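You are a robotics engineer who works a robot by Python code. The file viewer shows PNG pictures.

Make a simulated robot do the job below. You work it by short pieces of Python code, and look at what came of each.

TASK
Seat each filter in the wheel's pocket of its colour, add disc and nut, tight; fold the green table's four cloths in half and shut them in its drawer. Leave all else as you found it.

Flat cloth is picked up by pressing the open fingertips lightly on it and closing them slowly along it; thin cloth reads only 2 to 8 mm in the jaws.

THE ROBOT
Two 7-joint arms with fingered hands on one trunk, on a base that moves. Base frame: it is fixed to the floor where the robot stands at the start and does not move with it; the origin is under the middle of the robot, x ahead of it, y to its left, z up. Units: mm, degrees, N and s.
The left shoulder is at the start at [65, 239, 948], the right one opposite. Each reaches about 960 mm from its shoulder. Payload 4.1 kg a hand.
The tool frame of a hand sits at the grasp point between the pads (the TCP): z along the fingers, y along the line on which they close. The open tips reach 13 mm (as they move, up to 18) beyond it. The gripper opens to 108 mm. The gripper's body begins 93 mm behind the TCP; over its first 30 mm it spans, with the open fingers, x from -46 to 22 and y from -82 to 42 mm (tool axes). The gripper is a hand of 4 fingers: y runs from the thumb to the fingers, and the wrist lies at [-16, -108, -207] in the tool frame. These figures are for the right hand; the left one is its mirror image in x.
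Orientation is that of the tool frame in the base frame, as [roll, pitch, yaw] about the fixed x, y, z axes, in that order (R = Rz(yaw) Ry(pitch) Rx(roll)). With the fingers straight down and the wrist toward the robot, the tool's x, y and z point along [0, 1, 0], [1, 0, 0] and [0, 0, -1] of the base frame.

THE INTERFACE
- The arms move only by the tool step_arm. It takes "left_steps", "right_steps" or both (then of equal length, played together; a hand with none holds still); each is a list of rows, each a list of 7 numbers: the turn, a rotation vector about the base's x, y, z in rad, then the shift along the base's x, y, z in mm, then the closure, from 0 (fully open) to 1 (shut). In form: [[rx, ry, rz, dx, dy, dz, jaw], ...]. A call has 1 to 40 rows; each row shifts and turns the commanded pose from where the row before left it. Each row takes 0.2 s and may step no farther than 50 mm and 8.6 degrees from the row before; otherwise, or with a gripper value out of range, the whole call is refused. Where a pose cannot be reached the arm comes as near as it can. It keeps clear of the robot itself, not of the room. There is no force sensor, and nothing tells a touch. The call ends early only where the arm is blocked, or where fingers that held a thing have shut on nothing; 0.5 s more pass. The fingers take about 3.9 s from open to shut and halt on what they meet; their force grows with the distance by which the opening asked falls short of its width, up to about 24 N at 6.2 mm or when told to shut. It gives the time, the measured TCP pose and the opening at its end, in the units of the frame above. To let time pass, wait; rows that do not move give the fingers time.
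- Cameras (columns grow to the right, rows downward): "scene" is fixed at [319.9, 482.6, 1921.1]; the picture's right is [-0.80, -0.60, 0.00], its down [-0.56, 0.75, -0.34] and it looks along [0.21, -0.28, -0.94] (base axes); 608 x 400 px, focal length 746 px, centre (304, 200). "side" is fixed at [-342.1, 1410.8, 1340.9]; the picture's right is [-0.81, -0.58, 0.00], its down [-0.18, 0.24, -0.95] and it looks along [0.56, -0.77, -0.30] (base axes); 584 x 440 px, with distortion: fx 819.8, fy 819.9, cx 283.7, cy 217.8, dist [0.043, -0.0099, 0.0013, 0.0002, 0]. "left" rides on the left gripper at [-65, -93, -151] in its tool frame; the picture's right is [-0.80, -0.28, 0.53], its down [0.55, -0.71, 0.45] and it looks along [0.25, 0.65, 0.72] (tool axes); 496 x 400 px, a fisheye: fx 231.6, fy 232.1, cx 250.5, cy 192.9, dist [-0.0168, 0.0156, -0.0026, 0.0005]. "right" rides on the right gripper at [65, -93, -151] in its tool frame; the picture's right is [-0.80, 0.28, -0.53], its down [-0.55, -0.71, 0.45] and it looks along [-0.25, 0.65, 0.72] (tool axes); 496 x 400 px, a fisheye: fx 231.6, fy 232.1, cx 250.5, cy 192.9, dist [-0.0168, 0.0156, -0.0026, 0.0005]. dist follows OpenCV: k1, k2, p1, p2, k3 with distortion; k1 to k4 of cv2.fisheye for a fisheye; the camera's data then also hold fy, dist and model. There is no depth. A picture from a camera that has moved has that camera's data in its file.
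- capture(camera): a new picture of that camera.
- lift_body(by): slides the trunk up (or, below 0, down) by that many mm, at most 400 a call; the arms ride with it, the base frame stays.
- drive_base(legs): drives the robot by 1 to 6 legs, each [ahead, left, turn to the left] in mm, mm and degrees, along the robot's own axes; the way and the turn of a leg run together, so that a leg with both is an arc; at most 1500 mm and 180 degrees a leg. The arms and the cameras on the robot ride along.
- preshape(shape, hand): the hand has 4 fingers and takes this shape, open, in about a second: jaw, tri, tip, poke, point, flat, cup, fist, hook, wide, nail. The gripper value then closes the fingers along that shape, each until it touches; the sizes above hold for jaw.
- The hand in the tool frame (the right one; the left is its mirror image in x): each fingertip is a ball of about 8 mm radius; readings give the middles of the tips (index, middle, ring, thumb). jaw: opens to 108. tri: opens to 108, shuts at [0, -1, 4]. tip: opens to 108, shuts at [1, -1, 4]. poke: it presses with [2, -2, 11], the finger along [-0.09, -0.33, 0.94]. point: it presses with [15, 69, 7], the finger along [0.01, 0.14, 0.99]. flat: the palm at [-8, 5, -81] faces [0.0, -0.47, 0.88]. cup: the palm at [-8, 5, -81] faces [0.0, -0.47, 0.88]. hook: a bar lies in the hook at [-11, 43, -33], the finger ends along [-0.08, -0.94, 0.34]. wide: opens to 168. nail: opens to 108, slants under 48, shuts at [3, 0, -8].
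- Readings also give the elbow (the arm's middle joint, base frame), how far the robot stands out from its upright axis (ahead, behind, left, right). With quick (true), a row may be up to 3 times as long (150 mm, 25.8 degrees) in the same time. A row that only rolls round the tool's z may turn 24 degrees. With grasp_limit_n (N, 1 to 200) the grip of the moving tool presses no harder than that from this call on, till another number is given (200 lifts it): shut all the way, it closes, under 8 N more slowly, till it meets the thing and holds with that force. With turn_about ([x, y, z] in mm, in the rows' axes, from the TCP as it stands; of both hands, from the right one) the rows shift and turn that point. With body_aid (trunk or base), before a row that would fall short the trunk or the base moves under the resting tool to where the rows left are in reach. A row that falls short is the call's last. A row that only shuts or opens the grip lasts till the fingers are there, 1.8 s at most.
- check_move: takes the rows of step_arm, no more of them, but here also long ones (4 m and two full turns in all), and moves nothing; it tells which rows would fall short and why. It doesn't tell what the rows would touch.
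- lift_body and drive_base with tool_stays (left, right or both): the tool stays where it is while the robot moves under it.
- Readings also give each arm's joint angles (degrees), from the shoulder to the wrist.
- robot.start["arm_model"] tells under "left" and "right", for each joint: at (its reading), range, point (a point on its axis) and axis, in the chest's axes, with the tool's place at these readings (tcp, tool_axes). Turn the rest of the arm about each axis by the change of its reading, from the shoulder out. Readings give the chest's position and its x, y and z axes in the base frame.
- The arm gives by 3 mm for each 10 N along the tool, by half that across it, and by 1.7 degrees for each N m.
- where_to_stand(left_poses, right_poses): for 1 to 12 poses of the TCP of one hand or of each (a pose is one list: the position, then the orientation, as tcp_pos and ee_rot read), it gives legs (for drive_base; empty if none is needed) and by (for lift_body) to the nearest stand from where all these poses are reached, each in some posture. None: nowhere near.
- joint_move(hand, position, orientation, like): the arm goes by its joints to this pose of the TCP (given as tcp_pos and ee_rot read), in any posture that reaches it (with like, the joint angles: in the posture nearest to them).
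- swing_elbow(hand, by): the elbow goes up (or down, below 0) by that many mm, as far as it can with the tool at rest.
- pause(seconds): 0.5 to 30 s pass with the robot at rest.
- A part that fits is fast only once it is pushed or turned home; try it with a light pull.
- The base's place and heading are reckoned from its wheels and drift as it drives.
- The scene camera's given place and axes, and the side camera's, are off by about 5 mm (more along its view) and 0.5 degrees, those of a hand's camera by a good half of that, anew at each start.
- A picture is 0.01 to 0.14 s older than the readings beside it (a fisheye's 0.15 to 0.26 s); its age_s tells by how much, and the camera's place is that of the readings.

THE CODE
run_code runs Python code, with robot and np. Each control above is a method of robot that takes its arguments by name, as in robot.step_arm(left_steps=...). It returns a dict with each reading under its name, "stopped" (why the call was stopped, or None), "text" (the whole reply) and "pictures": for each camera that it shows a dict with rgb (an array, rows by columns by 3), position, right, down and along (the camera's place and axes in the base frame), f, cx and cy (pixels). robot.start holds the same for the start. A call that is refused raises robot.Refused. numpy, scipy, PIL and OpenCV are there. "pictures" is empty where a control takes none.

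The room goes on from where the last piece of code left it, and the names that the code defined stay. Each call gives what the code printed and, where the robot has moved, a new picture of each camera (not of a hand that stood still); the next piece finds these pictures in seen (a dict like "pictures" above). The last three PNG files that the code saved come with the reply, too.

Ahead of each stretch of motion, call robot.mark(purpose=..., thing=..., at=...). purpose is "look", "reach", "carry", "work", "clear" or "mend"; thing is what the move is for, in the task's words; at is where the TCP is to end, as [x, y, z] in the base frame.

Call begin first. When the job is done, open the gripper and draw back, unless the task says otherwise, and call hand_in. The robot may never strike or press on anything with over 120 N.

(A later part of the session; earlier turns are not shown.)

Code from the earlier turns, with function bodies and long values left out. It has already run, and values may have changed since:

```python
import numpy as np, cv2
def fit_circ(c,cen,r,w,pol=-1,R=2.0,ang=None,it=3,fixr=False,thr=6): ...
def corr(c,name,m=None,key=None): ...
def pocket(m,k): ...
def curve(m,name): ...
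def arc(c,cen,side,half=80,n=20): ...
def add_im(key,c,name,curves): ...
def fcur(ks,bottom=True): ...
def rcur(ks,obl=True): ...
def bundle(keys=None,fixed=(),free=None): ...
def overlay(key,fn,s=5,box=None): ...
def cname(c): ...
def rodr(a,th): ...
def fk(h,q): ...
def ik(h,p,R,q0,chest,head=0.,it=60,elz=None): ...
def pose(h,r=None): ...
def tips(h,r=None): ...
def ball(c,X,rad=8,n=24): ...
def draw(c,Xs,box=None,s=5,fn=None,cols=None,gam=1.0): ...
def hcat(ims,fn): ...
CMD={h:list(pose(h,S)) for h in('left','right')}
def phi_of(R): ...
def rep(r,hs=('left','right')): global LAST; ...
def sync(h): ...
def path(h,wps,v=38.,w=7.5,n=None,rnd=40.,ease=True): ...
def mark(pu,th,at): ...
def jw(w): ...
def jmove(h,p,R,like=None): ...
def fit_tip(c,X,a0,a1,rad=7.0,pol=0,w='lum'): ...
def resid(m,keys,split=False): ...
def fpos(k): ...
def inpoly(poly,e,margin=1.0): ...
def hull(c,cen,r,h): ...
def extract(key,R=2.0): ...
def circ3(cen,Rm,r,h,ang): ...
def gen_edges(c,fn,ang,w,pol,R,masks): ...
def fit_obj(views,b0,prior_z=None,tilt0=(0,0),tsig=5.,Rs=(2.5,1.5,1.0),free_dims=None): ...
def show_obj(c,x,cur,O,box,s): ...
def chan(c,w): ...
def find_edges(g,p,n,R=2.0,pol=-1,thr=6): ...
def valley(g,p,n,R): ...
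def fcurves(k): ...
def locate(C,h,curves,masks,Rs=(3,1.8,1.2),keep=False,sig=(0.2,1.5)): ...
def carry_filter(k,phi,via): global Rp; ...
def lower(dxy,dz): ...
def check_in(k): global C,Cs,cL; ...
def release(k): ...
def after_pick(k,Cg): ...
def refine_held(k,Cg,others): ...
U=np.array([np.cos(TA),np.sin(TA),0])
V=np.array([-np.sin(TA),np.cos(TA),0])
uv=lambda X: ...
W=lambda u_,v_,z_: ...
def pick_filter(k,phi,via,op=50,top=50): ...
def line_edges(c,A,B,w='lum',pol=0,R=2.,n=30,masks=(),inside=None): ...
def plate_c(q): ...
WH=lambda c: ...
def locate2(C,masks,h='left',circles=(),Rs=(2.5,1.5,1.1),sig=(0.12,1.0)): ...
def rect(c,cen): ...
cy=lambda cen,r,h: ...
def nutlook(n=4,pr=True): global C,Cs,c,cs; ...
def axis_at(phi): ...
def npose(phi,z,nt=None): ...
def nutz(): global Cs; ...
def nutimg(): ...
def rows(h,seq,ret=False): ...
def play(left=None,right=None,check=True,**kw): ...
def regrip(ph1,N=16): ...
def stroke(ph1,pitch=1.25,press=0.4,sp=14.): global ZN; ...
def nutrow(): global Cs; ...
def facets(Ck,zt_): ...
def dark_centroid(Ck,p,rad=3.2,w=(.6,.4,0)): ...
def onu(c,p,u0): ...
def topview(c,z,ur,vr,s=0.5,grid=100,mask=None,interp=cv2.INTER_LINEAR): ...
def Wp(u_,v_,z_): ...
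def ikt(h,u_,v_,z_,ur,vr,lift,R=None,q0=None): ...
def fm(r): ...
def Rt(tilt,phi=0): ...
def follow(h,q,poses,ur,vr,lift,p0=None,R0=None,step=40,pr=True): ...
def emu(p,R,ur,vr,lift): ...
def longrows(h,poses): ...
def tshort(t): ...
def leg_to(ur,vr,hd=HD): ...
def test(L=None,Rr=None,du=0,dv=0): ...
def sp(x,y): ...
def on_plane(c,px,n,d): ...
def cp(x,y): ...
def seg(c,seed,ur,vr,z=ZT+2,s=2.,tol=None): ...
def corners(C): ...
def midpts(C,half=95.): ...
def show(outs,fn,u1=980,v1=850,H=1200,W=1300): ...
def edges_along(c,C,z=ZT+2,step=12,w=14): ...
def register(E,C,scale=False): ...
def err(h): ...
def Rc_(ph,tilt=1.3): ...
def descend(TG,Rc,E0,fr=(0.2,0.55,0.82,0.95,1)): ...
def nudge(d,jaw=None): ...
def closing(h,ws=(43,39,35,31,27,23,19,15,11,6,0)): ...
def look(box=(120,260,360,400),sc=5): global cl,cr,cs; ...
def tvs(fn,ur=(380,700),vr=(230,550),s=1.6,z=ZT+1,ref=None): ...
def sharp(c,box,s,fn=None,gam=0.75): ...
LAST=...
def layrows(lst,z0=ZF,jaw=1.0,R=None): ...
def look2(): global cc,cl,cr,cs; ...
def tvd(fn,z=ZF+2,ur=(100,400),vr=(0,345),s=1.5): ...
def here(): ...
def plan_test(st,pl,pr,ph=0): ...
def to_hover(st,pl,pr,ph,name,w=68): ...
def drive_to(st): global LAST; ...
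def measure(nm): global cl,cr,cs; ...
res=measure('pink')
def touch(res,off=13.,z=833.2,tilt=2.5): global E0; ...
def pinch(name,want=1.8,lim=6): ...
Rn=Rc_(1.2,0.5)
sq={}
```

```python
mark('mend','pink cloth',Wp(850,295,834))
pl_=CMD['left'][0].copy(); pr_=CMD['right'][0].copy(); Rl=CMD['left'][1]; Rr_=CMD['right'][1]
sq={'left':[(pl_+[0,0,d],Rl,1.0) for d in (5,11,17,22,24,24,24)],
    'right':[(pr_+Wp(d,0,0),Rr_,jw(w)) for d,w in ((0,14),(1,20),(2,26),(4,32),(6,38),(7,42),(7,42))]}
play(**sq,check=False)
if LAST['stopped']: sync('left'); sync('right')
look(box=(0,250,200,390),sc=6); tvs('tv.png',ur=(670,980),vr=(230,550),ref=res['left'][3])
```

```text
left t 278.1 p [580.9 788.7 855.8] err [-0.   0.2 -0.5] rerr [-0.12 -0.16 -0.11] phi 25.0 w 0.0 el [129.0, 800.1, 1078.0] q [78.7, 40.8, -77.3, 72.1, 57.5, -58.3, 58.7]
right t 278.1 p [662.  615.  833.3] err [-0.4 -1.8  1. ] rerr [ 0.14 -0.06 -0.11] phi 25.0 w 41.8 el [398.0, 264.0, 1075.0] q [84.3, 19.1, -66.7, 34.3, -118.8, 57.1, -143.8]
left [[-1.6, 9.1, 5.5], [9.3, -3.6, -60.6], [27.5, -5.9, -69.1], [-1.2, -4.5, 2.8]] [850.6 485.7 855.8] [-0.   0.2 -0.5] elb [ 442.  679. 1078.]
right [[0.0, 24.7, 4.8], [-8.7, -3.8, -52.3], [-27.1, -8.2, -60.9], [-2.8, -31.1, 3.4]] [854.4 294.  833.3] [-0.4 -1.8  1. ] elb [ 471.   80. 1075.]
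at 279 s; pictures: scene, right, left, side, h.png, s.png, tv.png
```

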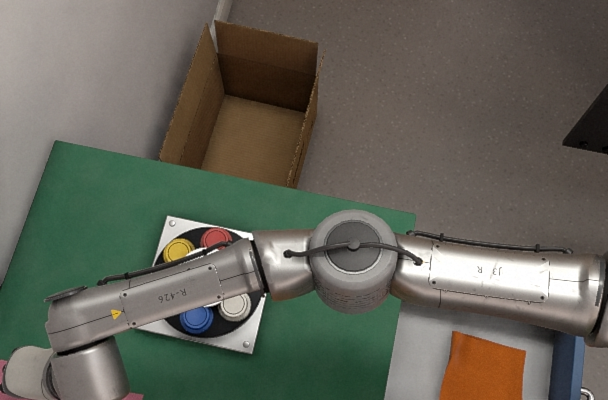

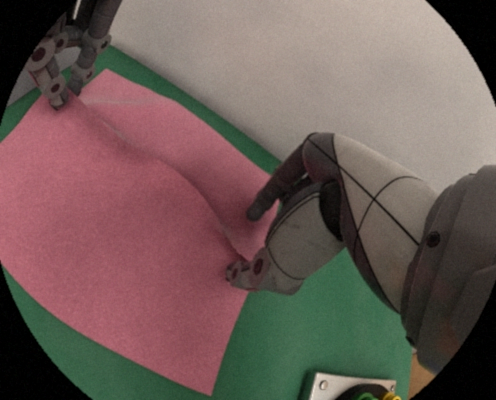

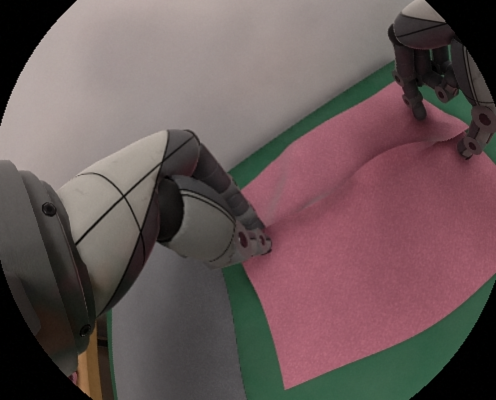

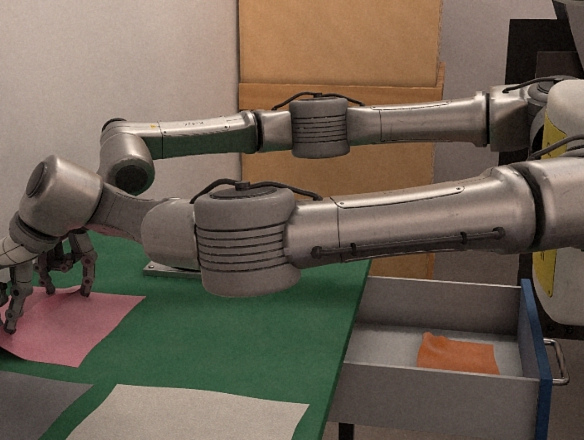

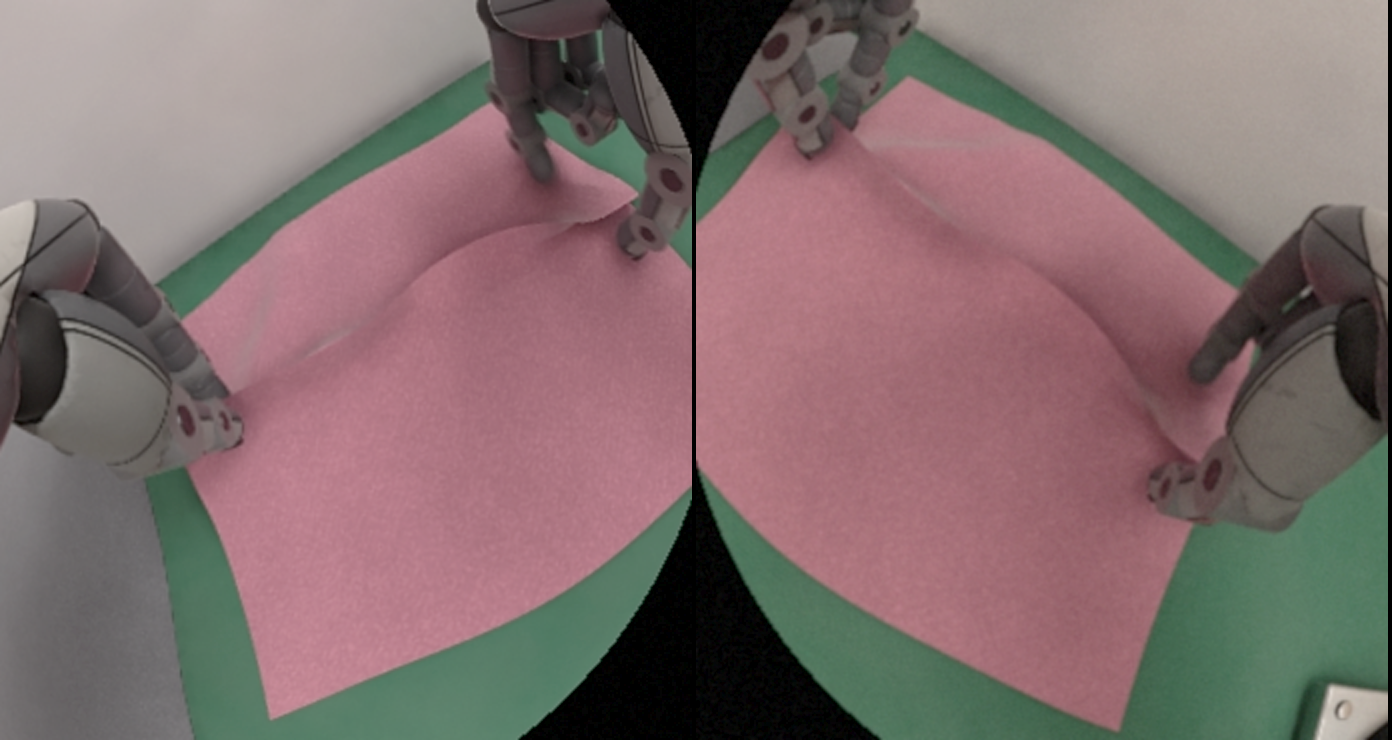

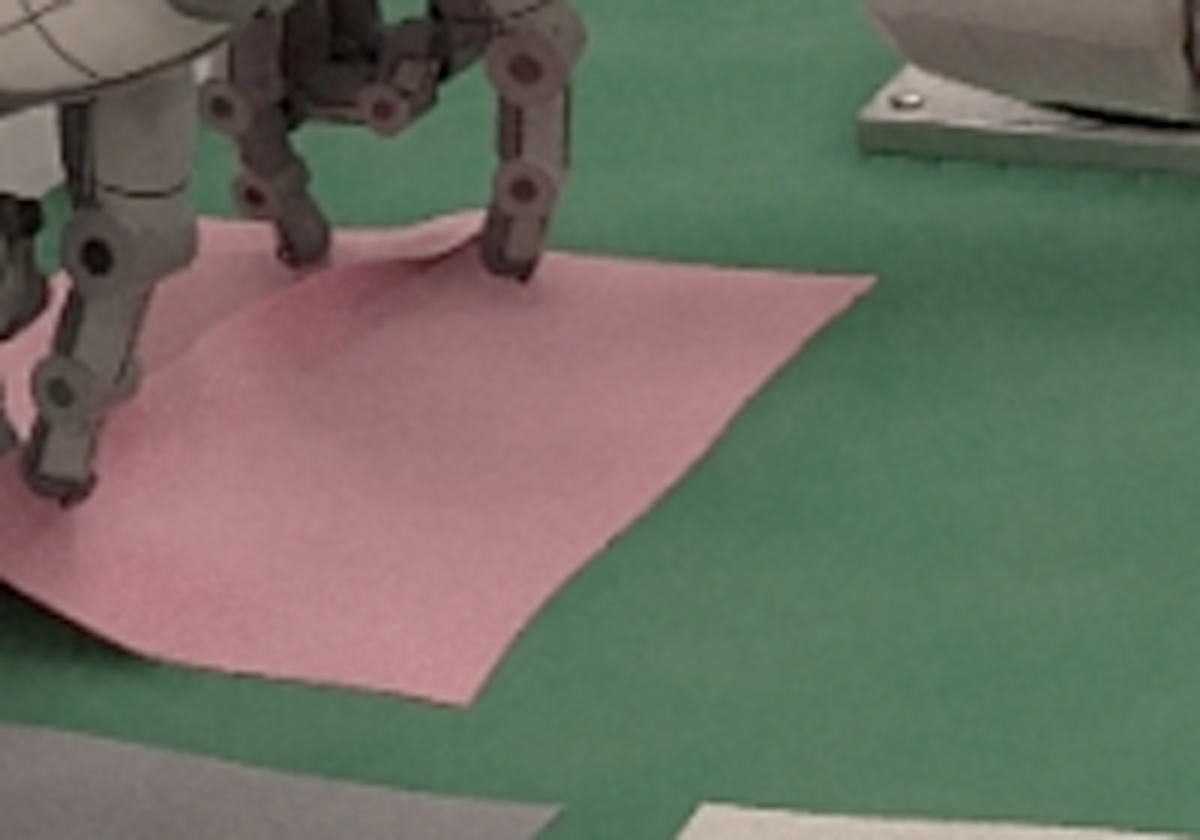

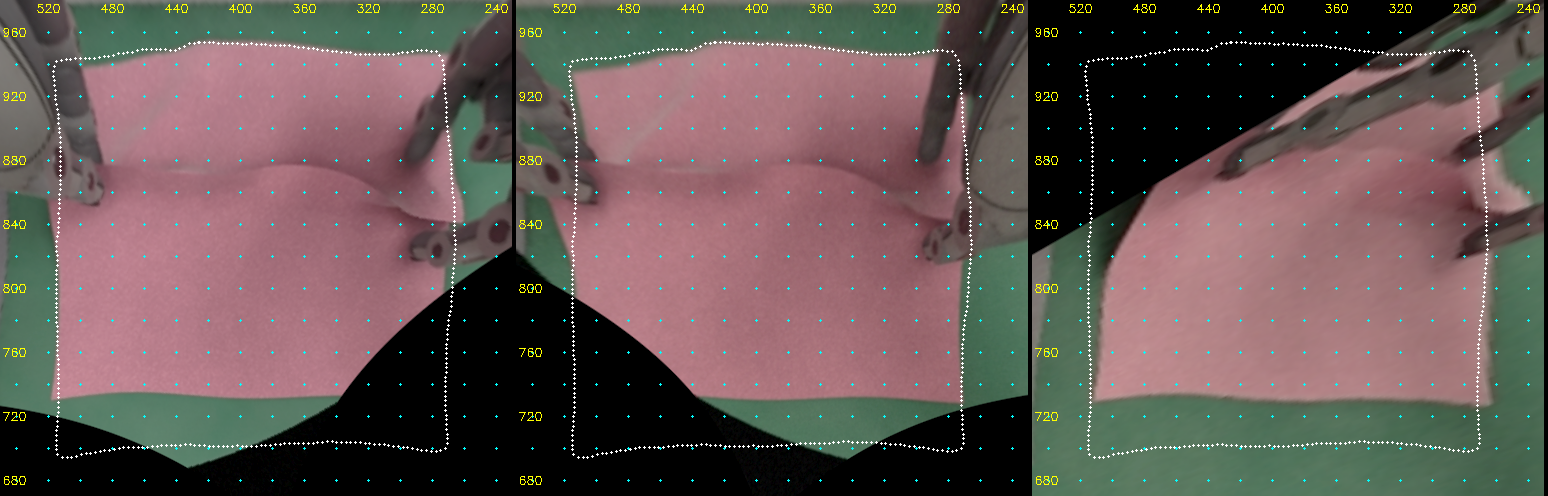

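```python
mark('mend','pink cloth',Wp(861,306,834))
pl_=CMD['left'][0].copy(); pr_=CMD['right'][0].copy(); Rn=Rc_(1.2,1.8)
sq={'left':[(pl_+[0,0,-d],Rl,1.0) for d in (3,7,11,14,14,14)],
    'right':[(pr_+[0,0,6],Rr_,jw(46)),(Wp(858,302,839),Rc_(1.2,1.2),jw(50)),(Wp(862,309,839),Rn,jw(52)),(Wp(862,309,838),Rn,jw(52)),(Wp(862,309,834.5),Rn,jw(52)),(Wp(862,309,832.4),Rn,jw(52))]}
play(**sq)
if LAST['stopped']: sync('left'); sync('right')
print(tips('right')[[0,3]]@np.c_[U,V,[0,0,1]])
look(box=(0,250,200,390),sc=6); tvs('tv.png',ur=(670,980),vr=(230,550),ref=res['left'][3])
```

```text
left t 280.6 p [581.1 788.5 841.6] err [ 0.2  0.  -0.7] rerr [-0.12 -0.16 -0.11] phi 25.0 w 0.0 el [129.0, 798.0, 1070.0] q [77.6, 40.2, -77.5, 71.6, 56.4, -57.4, 59.1]
right t 280.6 p [662.8 630.  833.8] err [-0.1 -1.8  1.4] rerr [-0.14  0.28 -0.01] phi 25.1 w 51.7 el [389.0, 282.0, 1076.0] q [85.2, 16.4, -66.6, 30.0, -119.0, 55.5, -144.8]
[[894.31 308.   830.77]
 [827.39 303.4  830.01]]
left [[-2.0, 10.9, 4.8], [9.3, -3.6, -60.6], [27.5, -5.9, -69.1], [-1.2, -4.5, 2.8]] [850.8 485.4 841.6] [ 0.2  0.  -0.7] elb [ 441.  677. 1070.]
right [[-0.1, 33.0, 3.9], [-9.0, -3.8, -50.9], [-26.9, -8.3, -59.6], [-3.3, -34.0, 2.9]] [861.2 307.4 833.8] [-0.1 -1.8  1.4] elb [ 470.  100. 1076.]
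at 282 s; pictures: scene, right, left, side, h.png, s.png, tv.png
```

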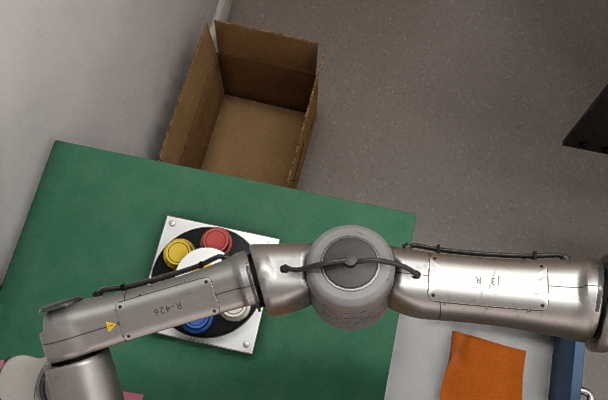

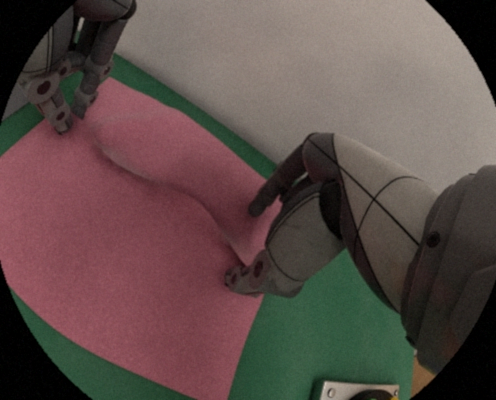

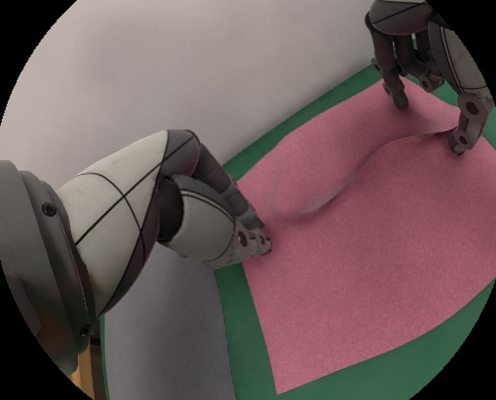

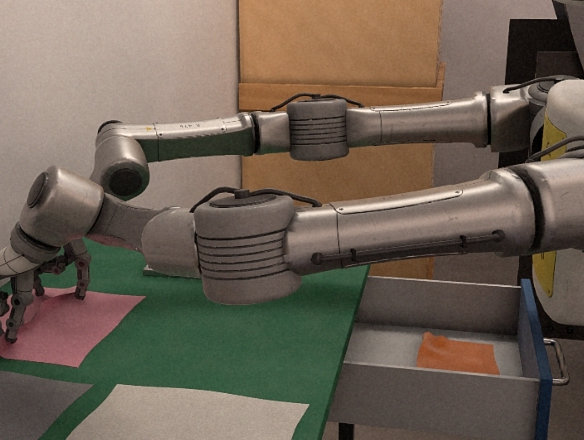

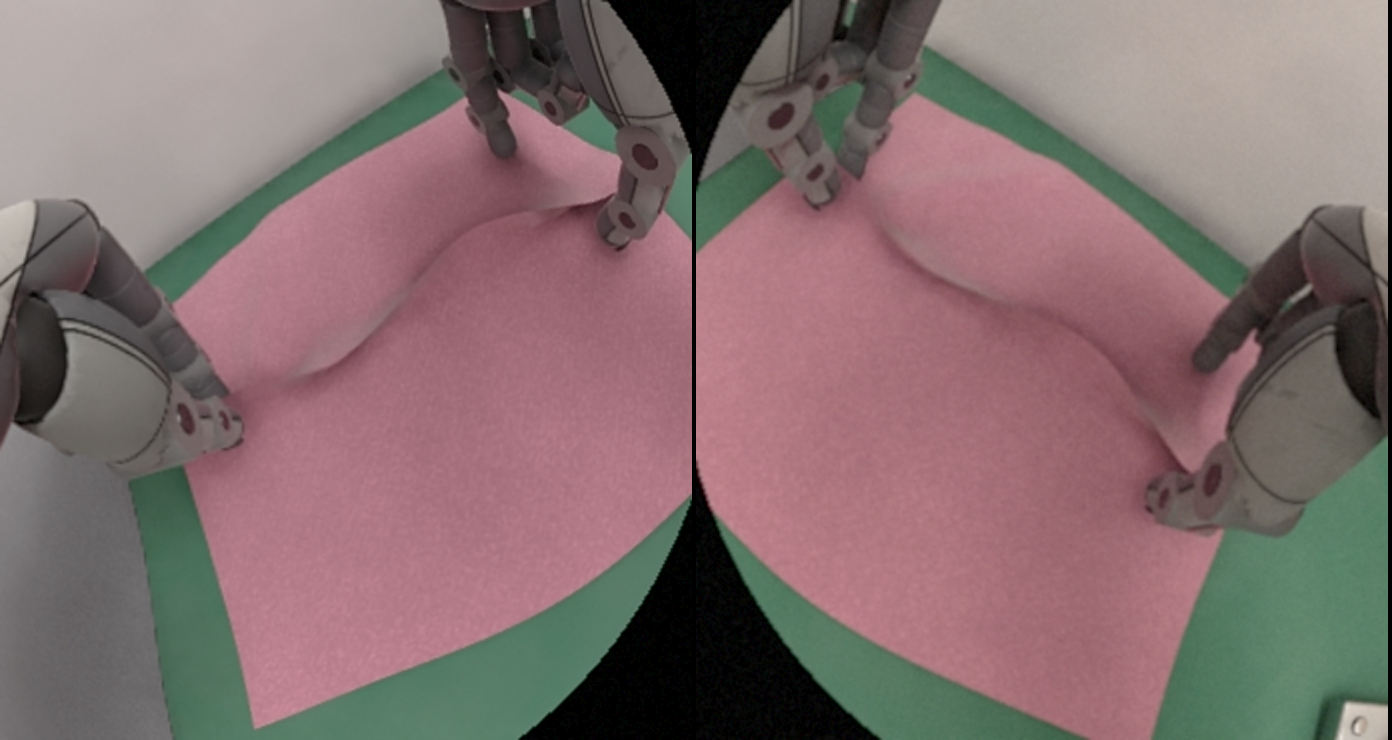

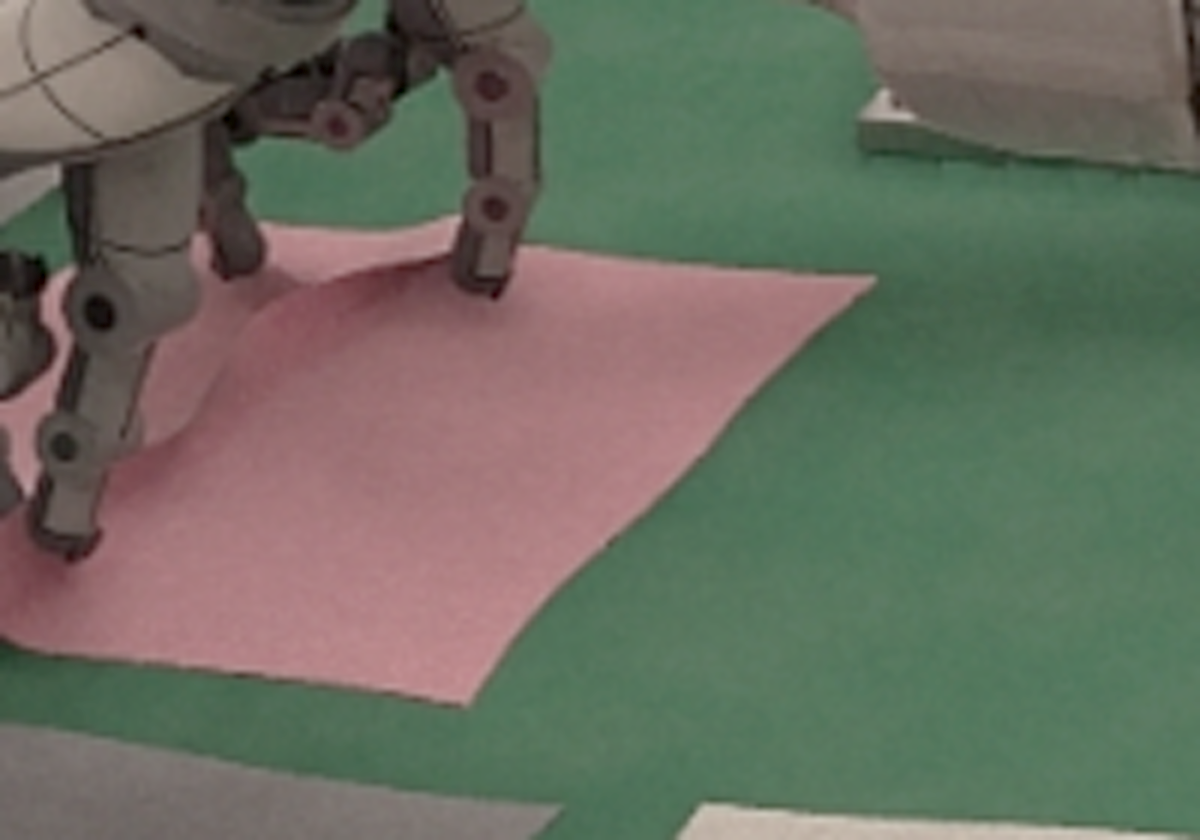

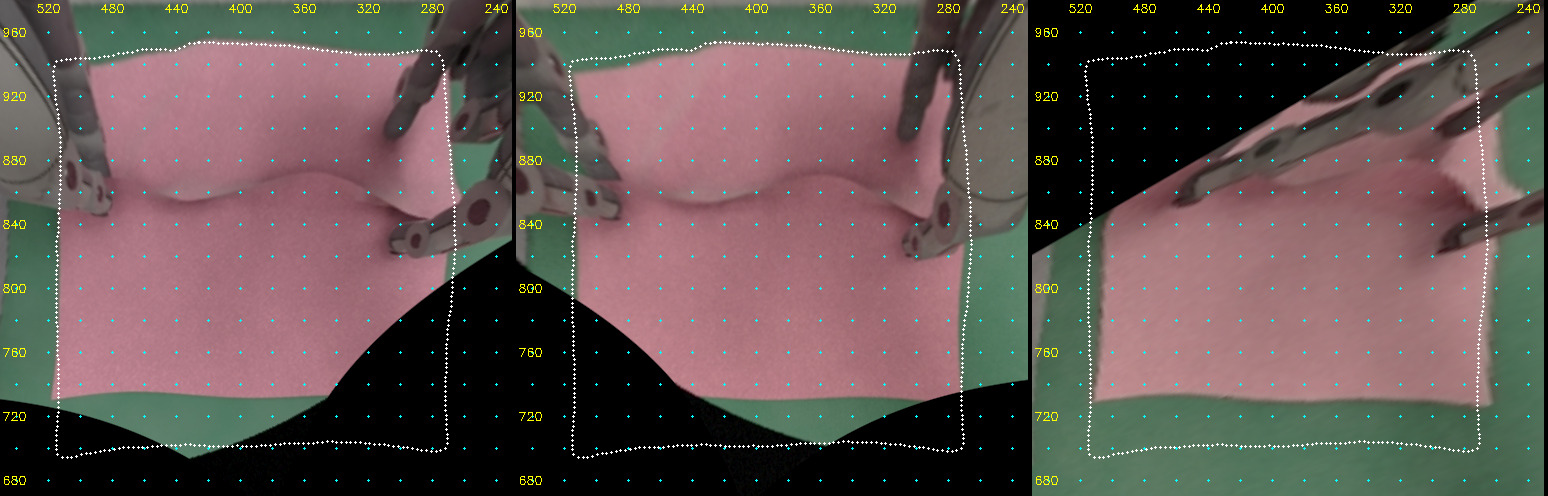

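```python
p=CMD['right'][0].copy(); R_=CMD['right'][1]
play(right=[(p,R_,1.0)]*2,check=False,grasp_limit_n=5)
if LAST['stopped']: sync('left'); sync('right')
def gap(h): t=np.array(LAST[h+'_fingertips']); return round(float(np.linalg.norm(t[0]-t[3])),1)
print(gap('left'),gap('right'))
look(box=(0,250,200,390),sc=6); tvs('tv.png',ur=(670,980),vr=(230,550),ref=res['left'][3])
```

```text
right t 287.1 p [662.6 629.6 833.7] err [-0.3 -2.2  1.3] rerr [-0.14  0.28 -0.01] phi 25.1 w 6.8 el [389.0, 282.0, 1076.0] q [85.2, 16.3, -66.6, 29.9, -118.9, 55.5, -144.9]
15.5 16.1
left [[-2.0, 10.9, 4.8], [9.3, -3.6, -60.6], [27.5, -5.9, -69.1], [-1.2, -4.5, 2.8]] [850.6 485.4 841.8] [ 0.1 -0.1 -0.5] elb [ 442.  677. 1070.]
right [[3.5, -5.2, 1.2], [-8.9, -3.8, -59.3], [-27.4, -6.7, -66.7], [-1.7, -20.3, 3.1]] [860.9 307.1 833.7] [-0.3 -2.2  1.3] elb [ 470.  100. 1076.]
at 288 s; pictures: scene, right, side, h.png, s.png, tv.png
```

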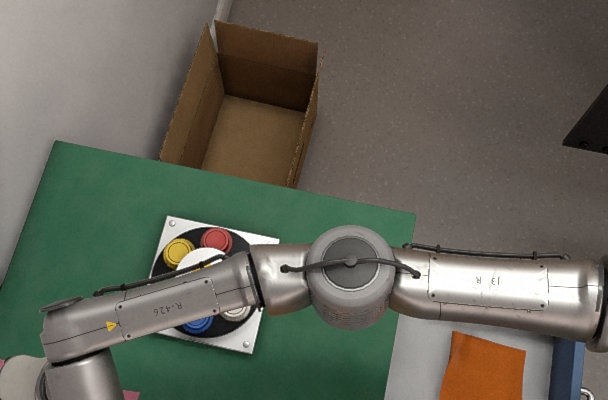

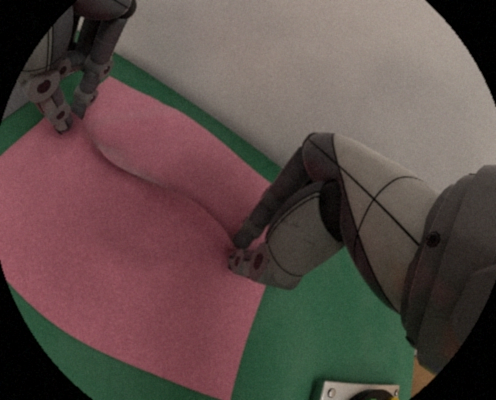

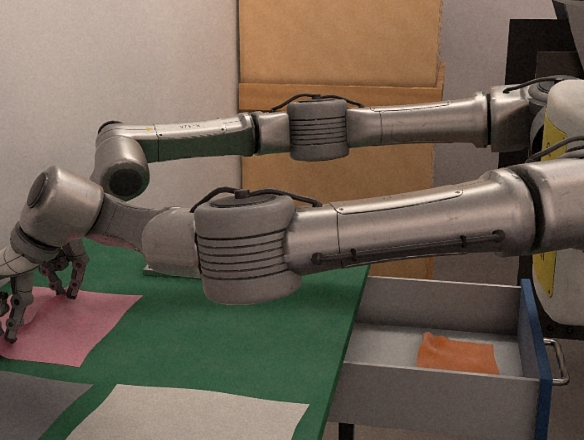

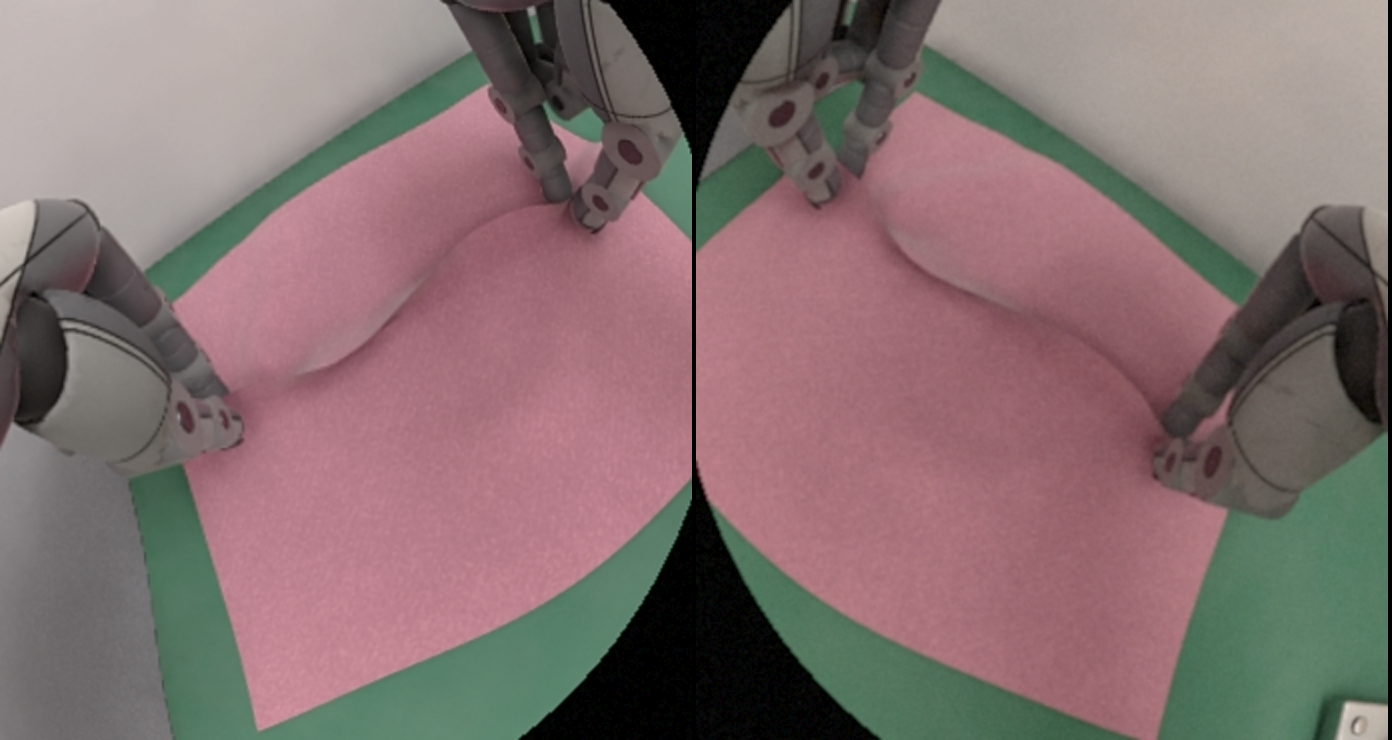

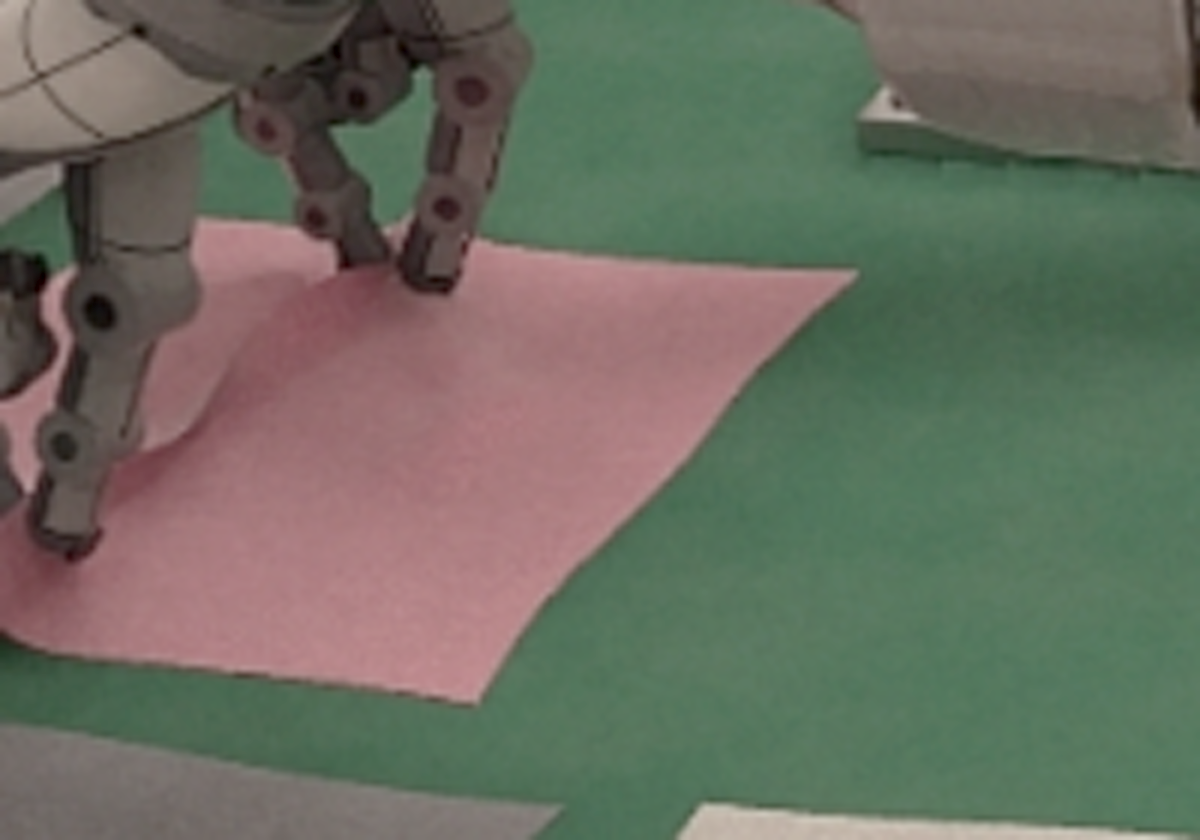

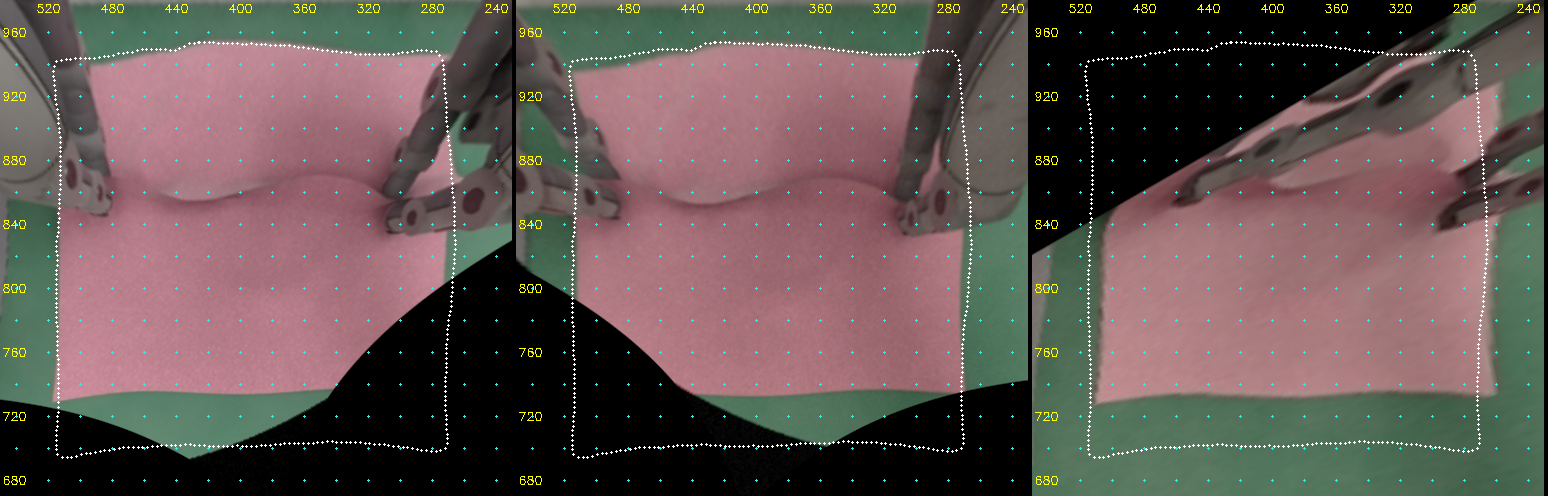

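```python
pl_=CMD['left'][0].copy(); pr_=CMD['right'][0].copy(); Rr_=CMD['right'][1]; Rn=Rc_(1.2,1.8)
sq={'right':[(pr_+Wp(0,-d/6,d),Rr_,1.0) for d in (4,9,14,18,20)],
    'left':[(Wp(851+d,486+d,z),Rc_(1.2,t),1.0) for d,z,t in ((0,840,0.8),(1,838,1.2),(1.5,837,1.6),(2,836.5,1.8),(2,836.5,1.8))]}
play(**sq,check=False)
if LAST['stopped']: sync('left'); sync('right')
print(gap('left'),gap('right'))
look(box=(0,250,200,390),sc=6)
```

```text
left t 291.8 p [582.1 791.9 836.2] err [-0.   0.1 -0.3] rerr [-0.18  0.12 -0.11] phi 25.0 w 0.0 el [127.0, 800.0, 1065.0] q [76.9, 40.4, -77.5, 71.8, 54.6, -56.4, 59.9]
right t 291.8 p [664.4 626.8 852.1] err [ 0.1 -2.  -0.3] rerr [-0.06  0.1  -0.11] phi 25.0 w 5.7 el [393.0, 276.0, 1086.0] q [86.3, 17.9, -66.6, 32.0, -118.5, 57.0, -144.5]
15.5 15.0
left [[-2.0, 10.9, 4.8], [9.3, -3.6, -60.6], [27.5, -5.9, -69.1], [-1.2, -4.5, 2.8]] [853.  488.1 836.2] [-0.   0.1 -0.3] elb [ 440.  680. 1065.]
right [[3.2, -3.1, 2.0], [-9.1, -3.1, -61.0], [-27.3, -5.7, -69.3], [-1.1, -17.5, 2.7]] [861.4 303.8 852.1] [ 0.1 -2.  -0.3] elb [ 471.   93. 1086.]
at 292 s; pictures: scene, right, left, side, h.png, s.png
```

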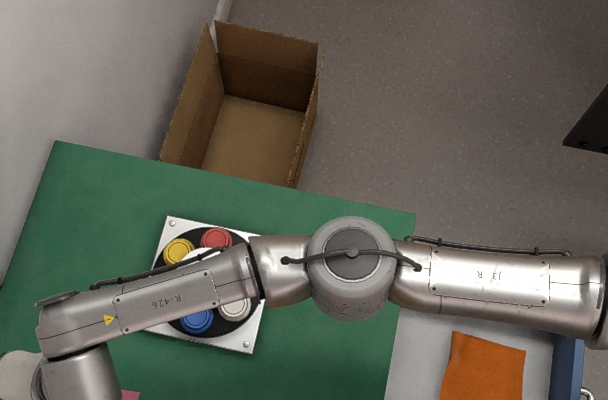

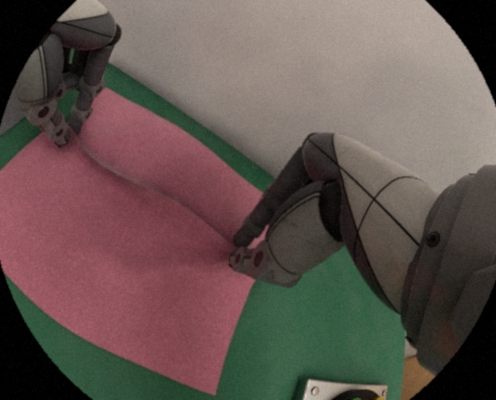

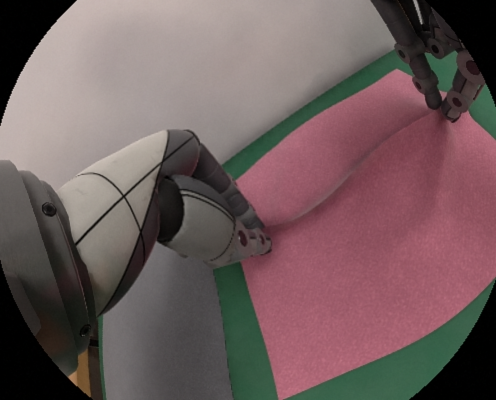

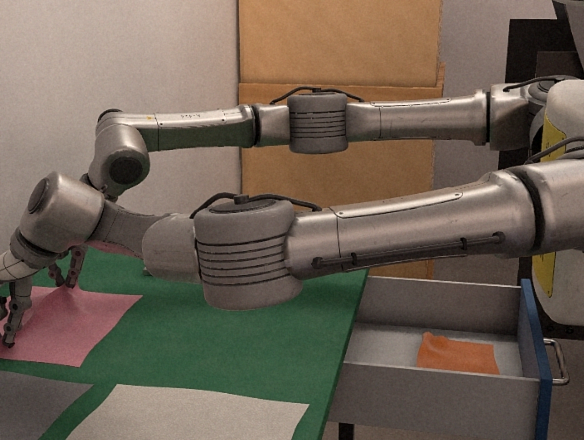

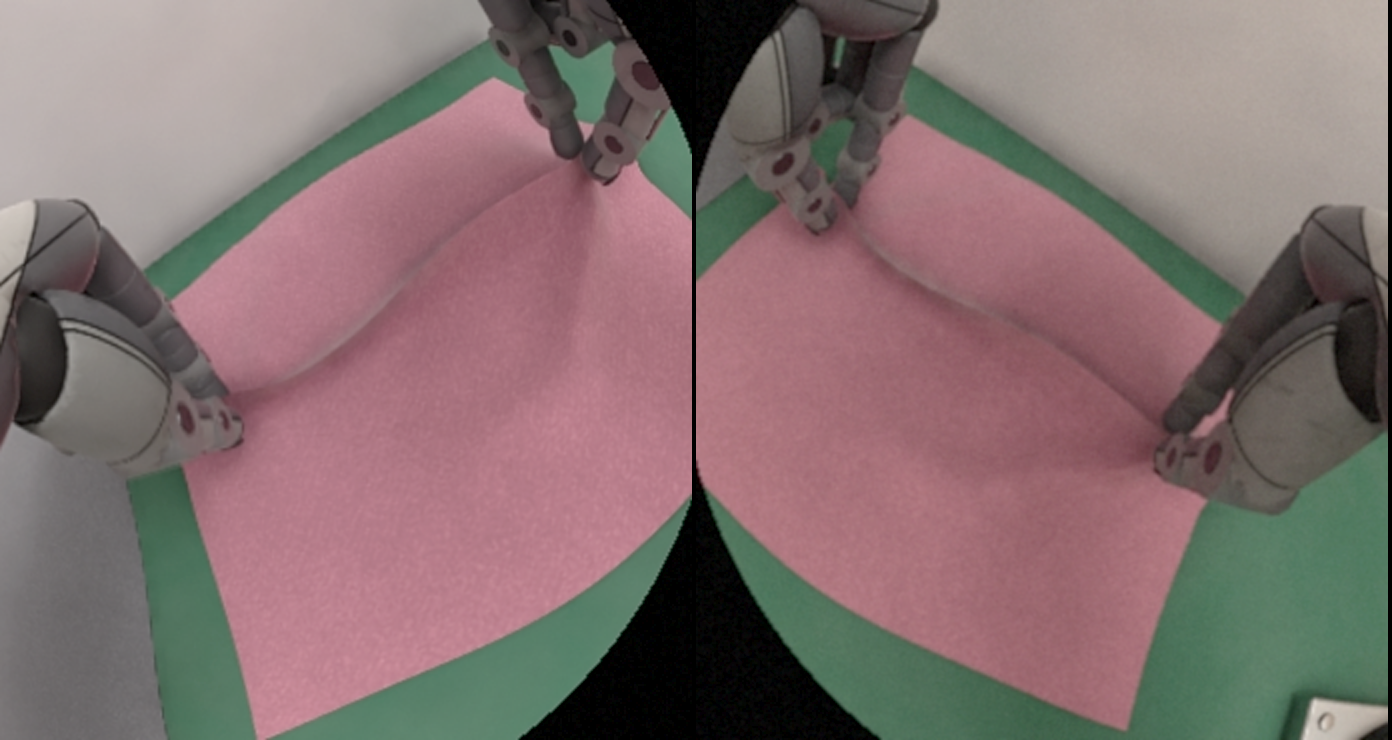

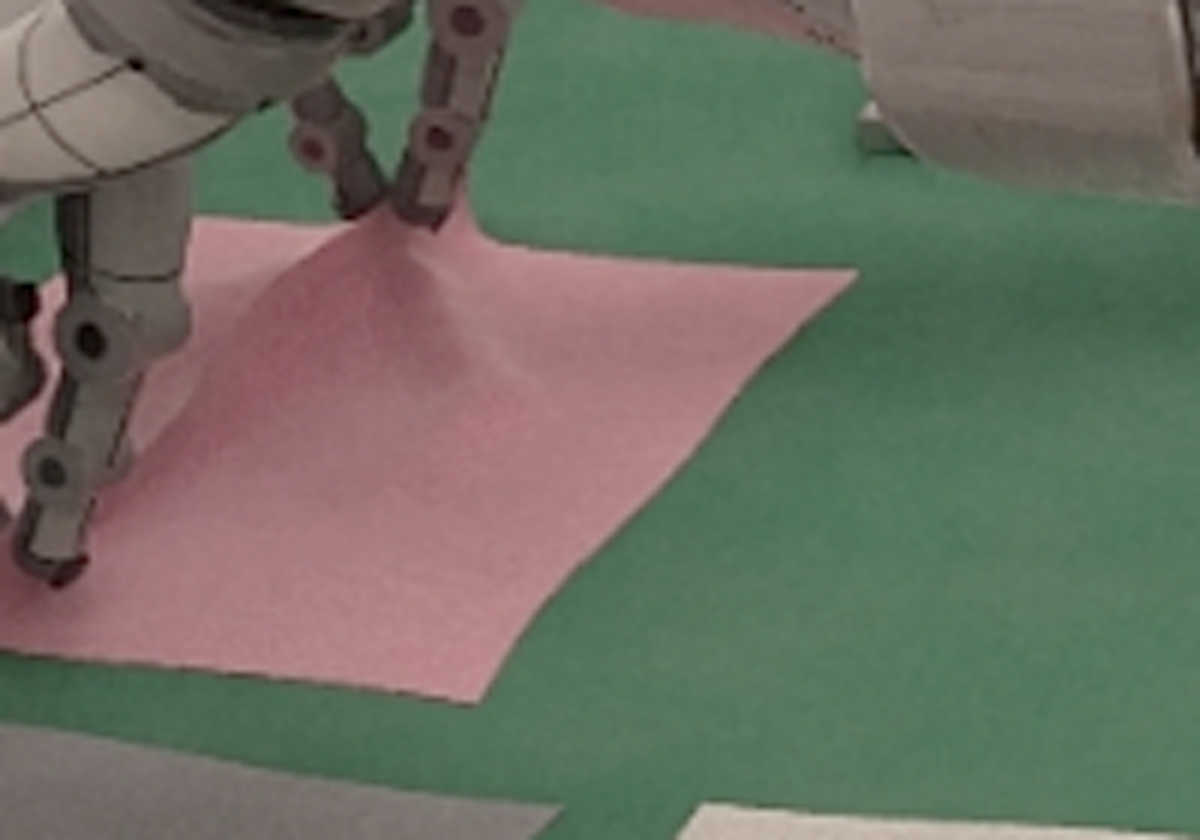

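```python
R_=Rc_(1.2,2.0); P=lambda z,uu=853.:Wp(uu,488,z)
sq=[(P(836.5),CMD['left'][1],jw(42)),(P(836.5),CMD['left'][1],jw(42)),(P(833.5),R_,jw(42)),(P(831.6),R_,jw(42))]
play(left=sq,check=False)
print(tips('left')[[0,3]]@np.c_[U,V,[0,0,1]])
look(box=(0,250,200,390),sc=6); tvs('tv.png',ur=(670,980),vr=(230,550),ref=res['left'][3])
```

```text
left t 294.0 p [581.8 792.4 833.9] err [-0.3  0.6  2.3] rerr [-0.14  0.34 -0.11] phi 25.0 w 38.9 el [128.0, 799.0, 1064.0] q [76.7, 40.2, -77.6, 71.4, 54.5, -56.3, 59.7]
[[881.1  488.94 829.68]
 [824.34 490.45 829.8 ]]
left [[-0.3, 28.0, 5.0], [9.0, -4.2, -51.3], [26.6, -8.3, -60.1], [2.3, -28.7, 3.3]] [853.  488.7 833.9] [-0.3  0.6  2.3] elb [ 441.  679. 1064.]
right [[3.2, -3.1, 2.0], [-9.1, -3.1, -61.0], [-27.3, -5.7, -69.3], [-1.1, -17.5, 2.7]] [860.9 304.  852.3] [-0.4 -2.  -0.1] elb [ 471.   93. 1086.]
at 294 s; pictures: scene, left, side, h.png, s.png, tv.png
```

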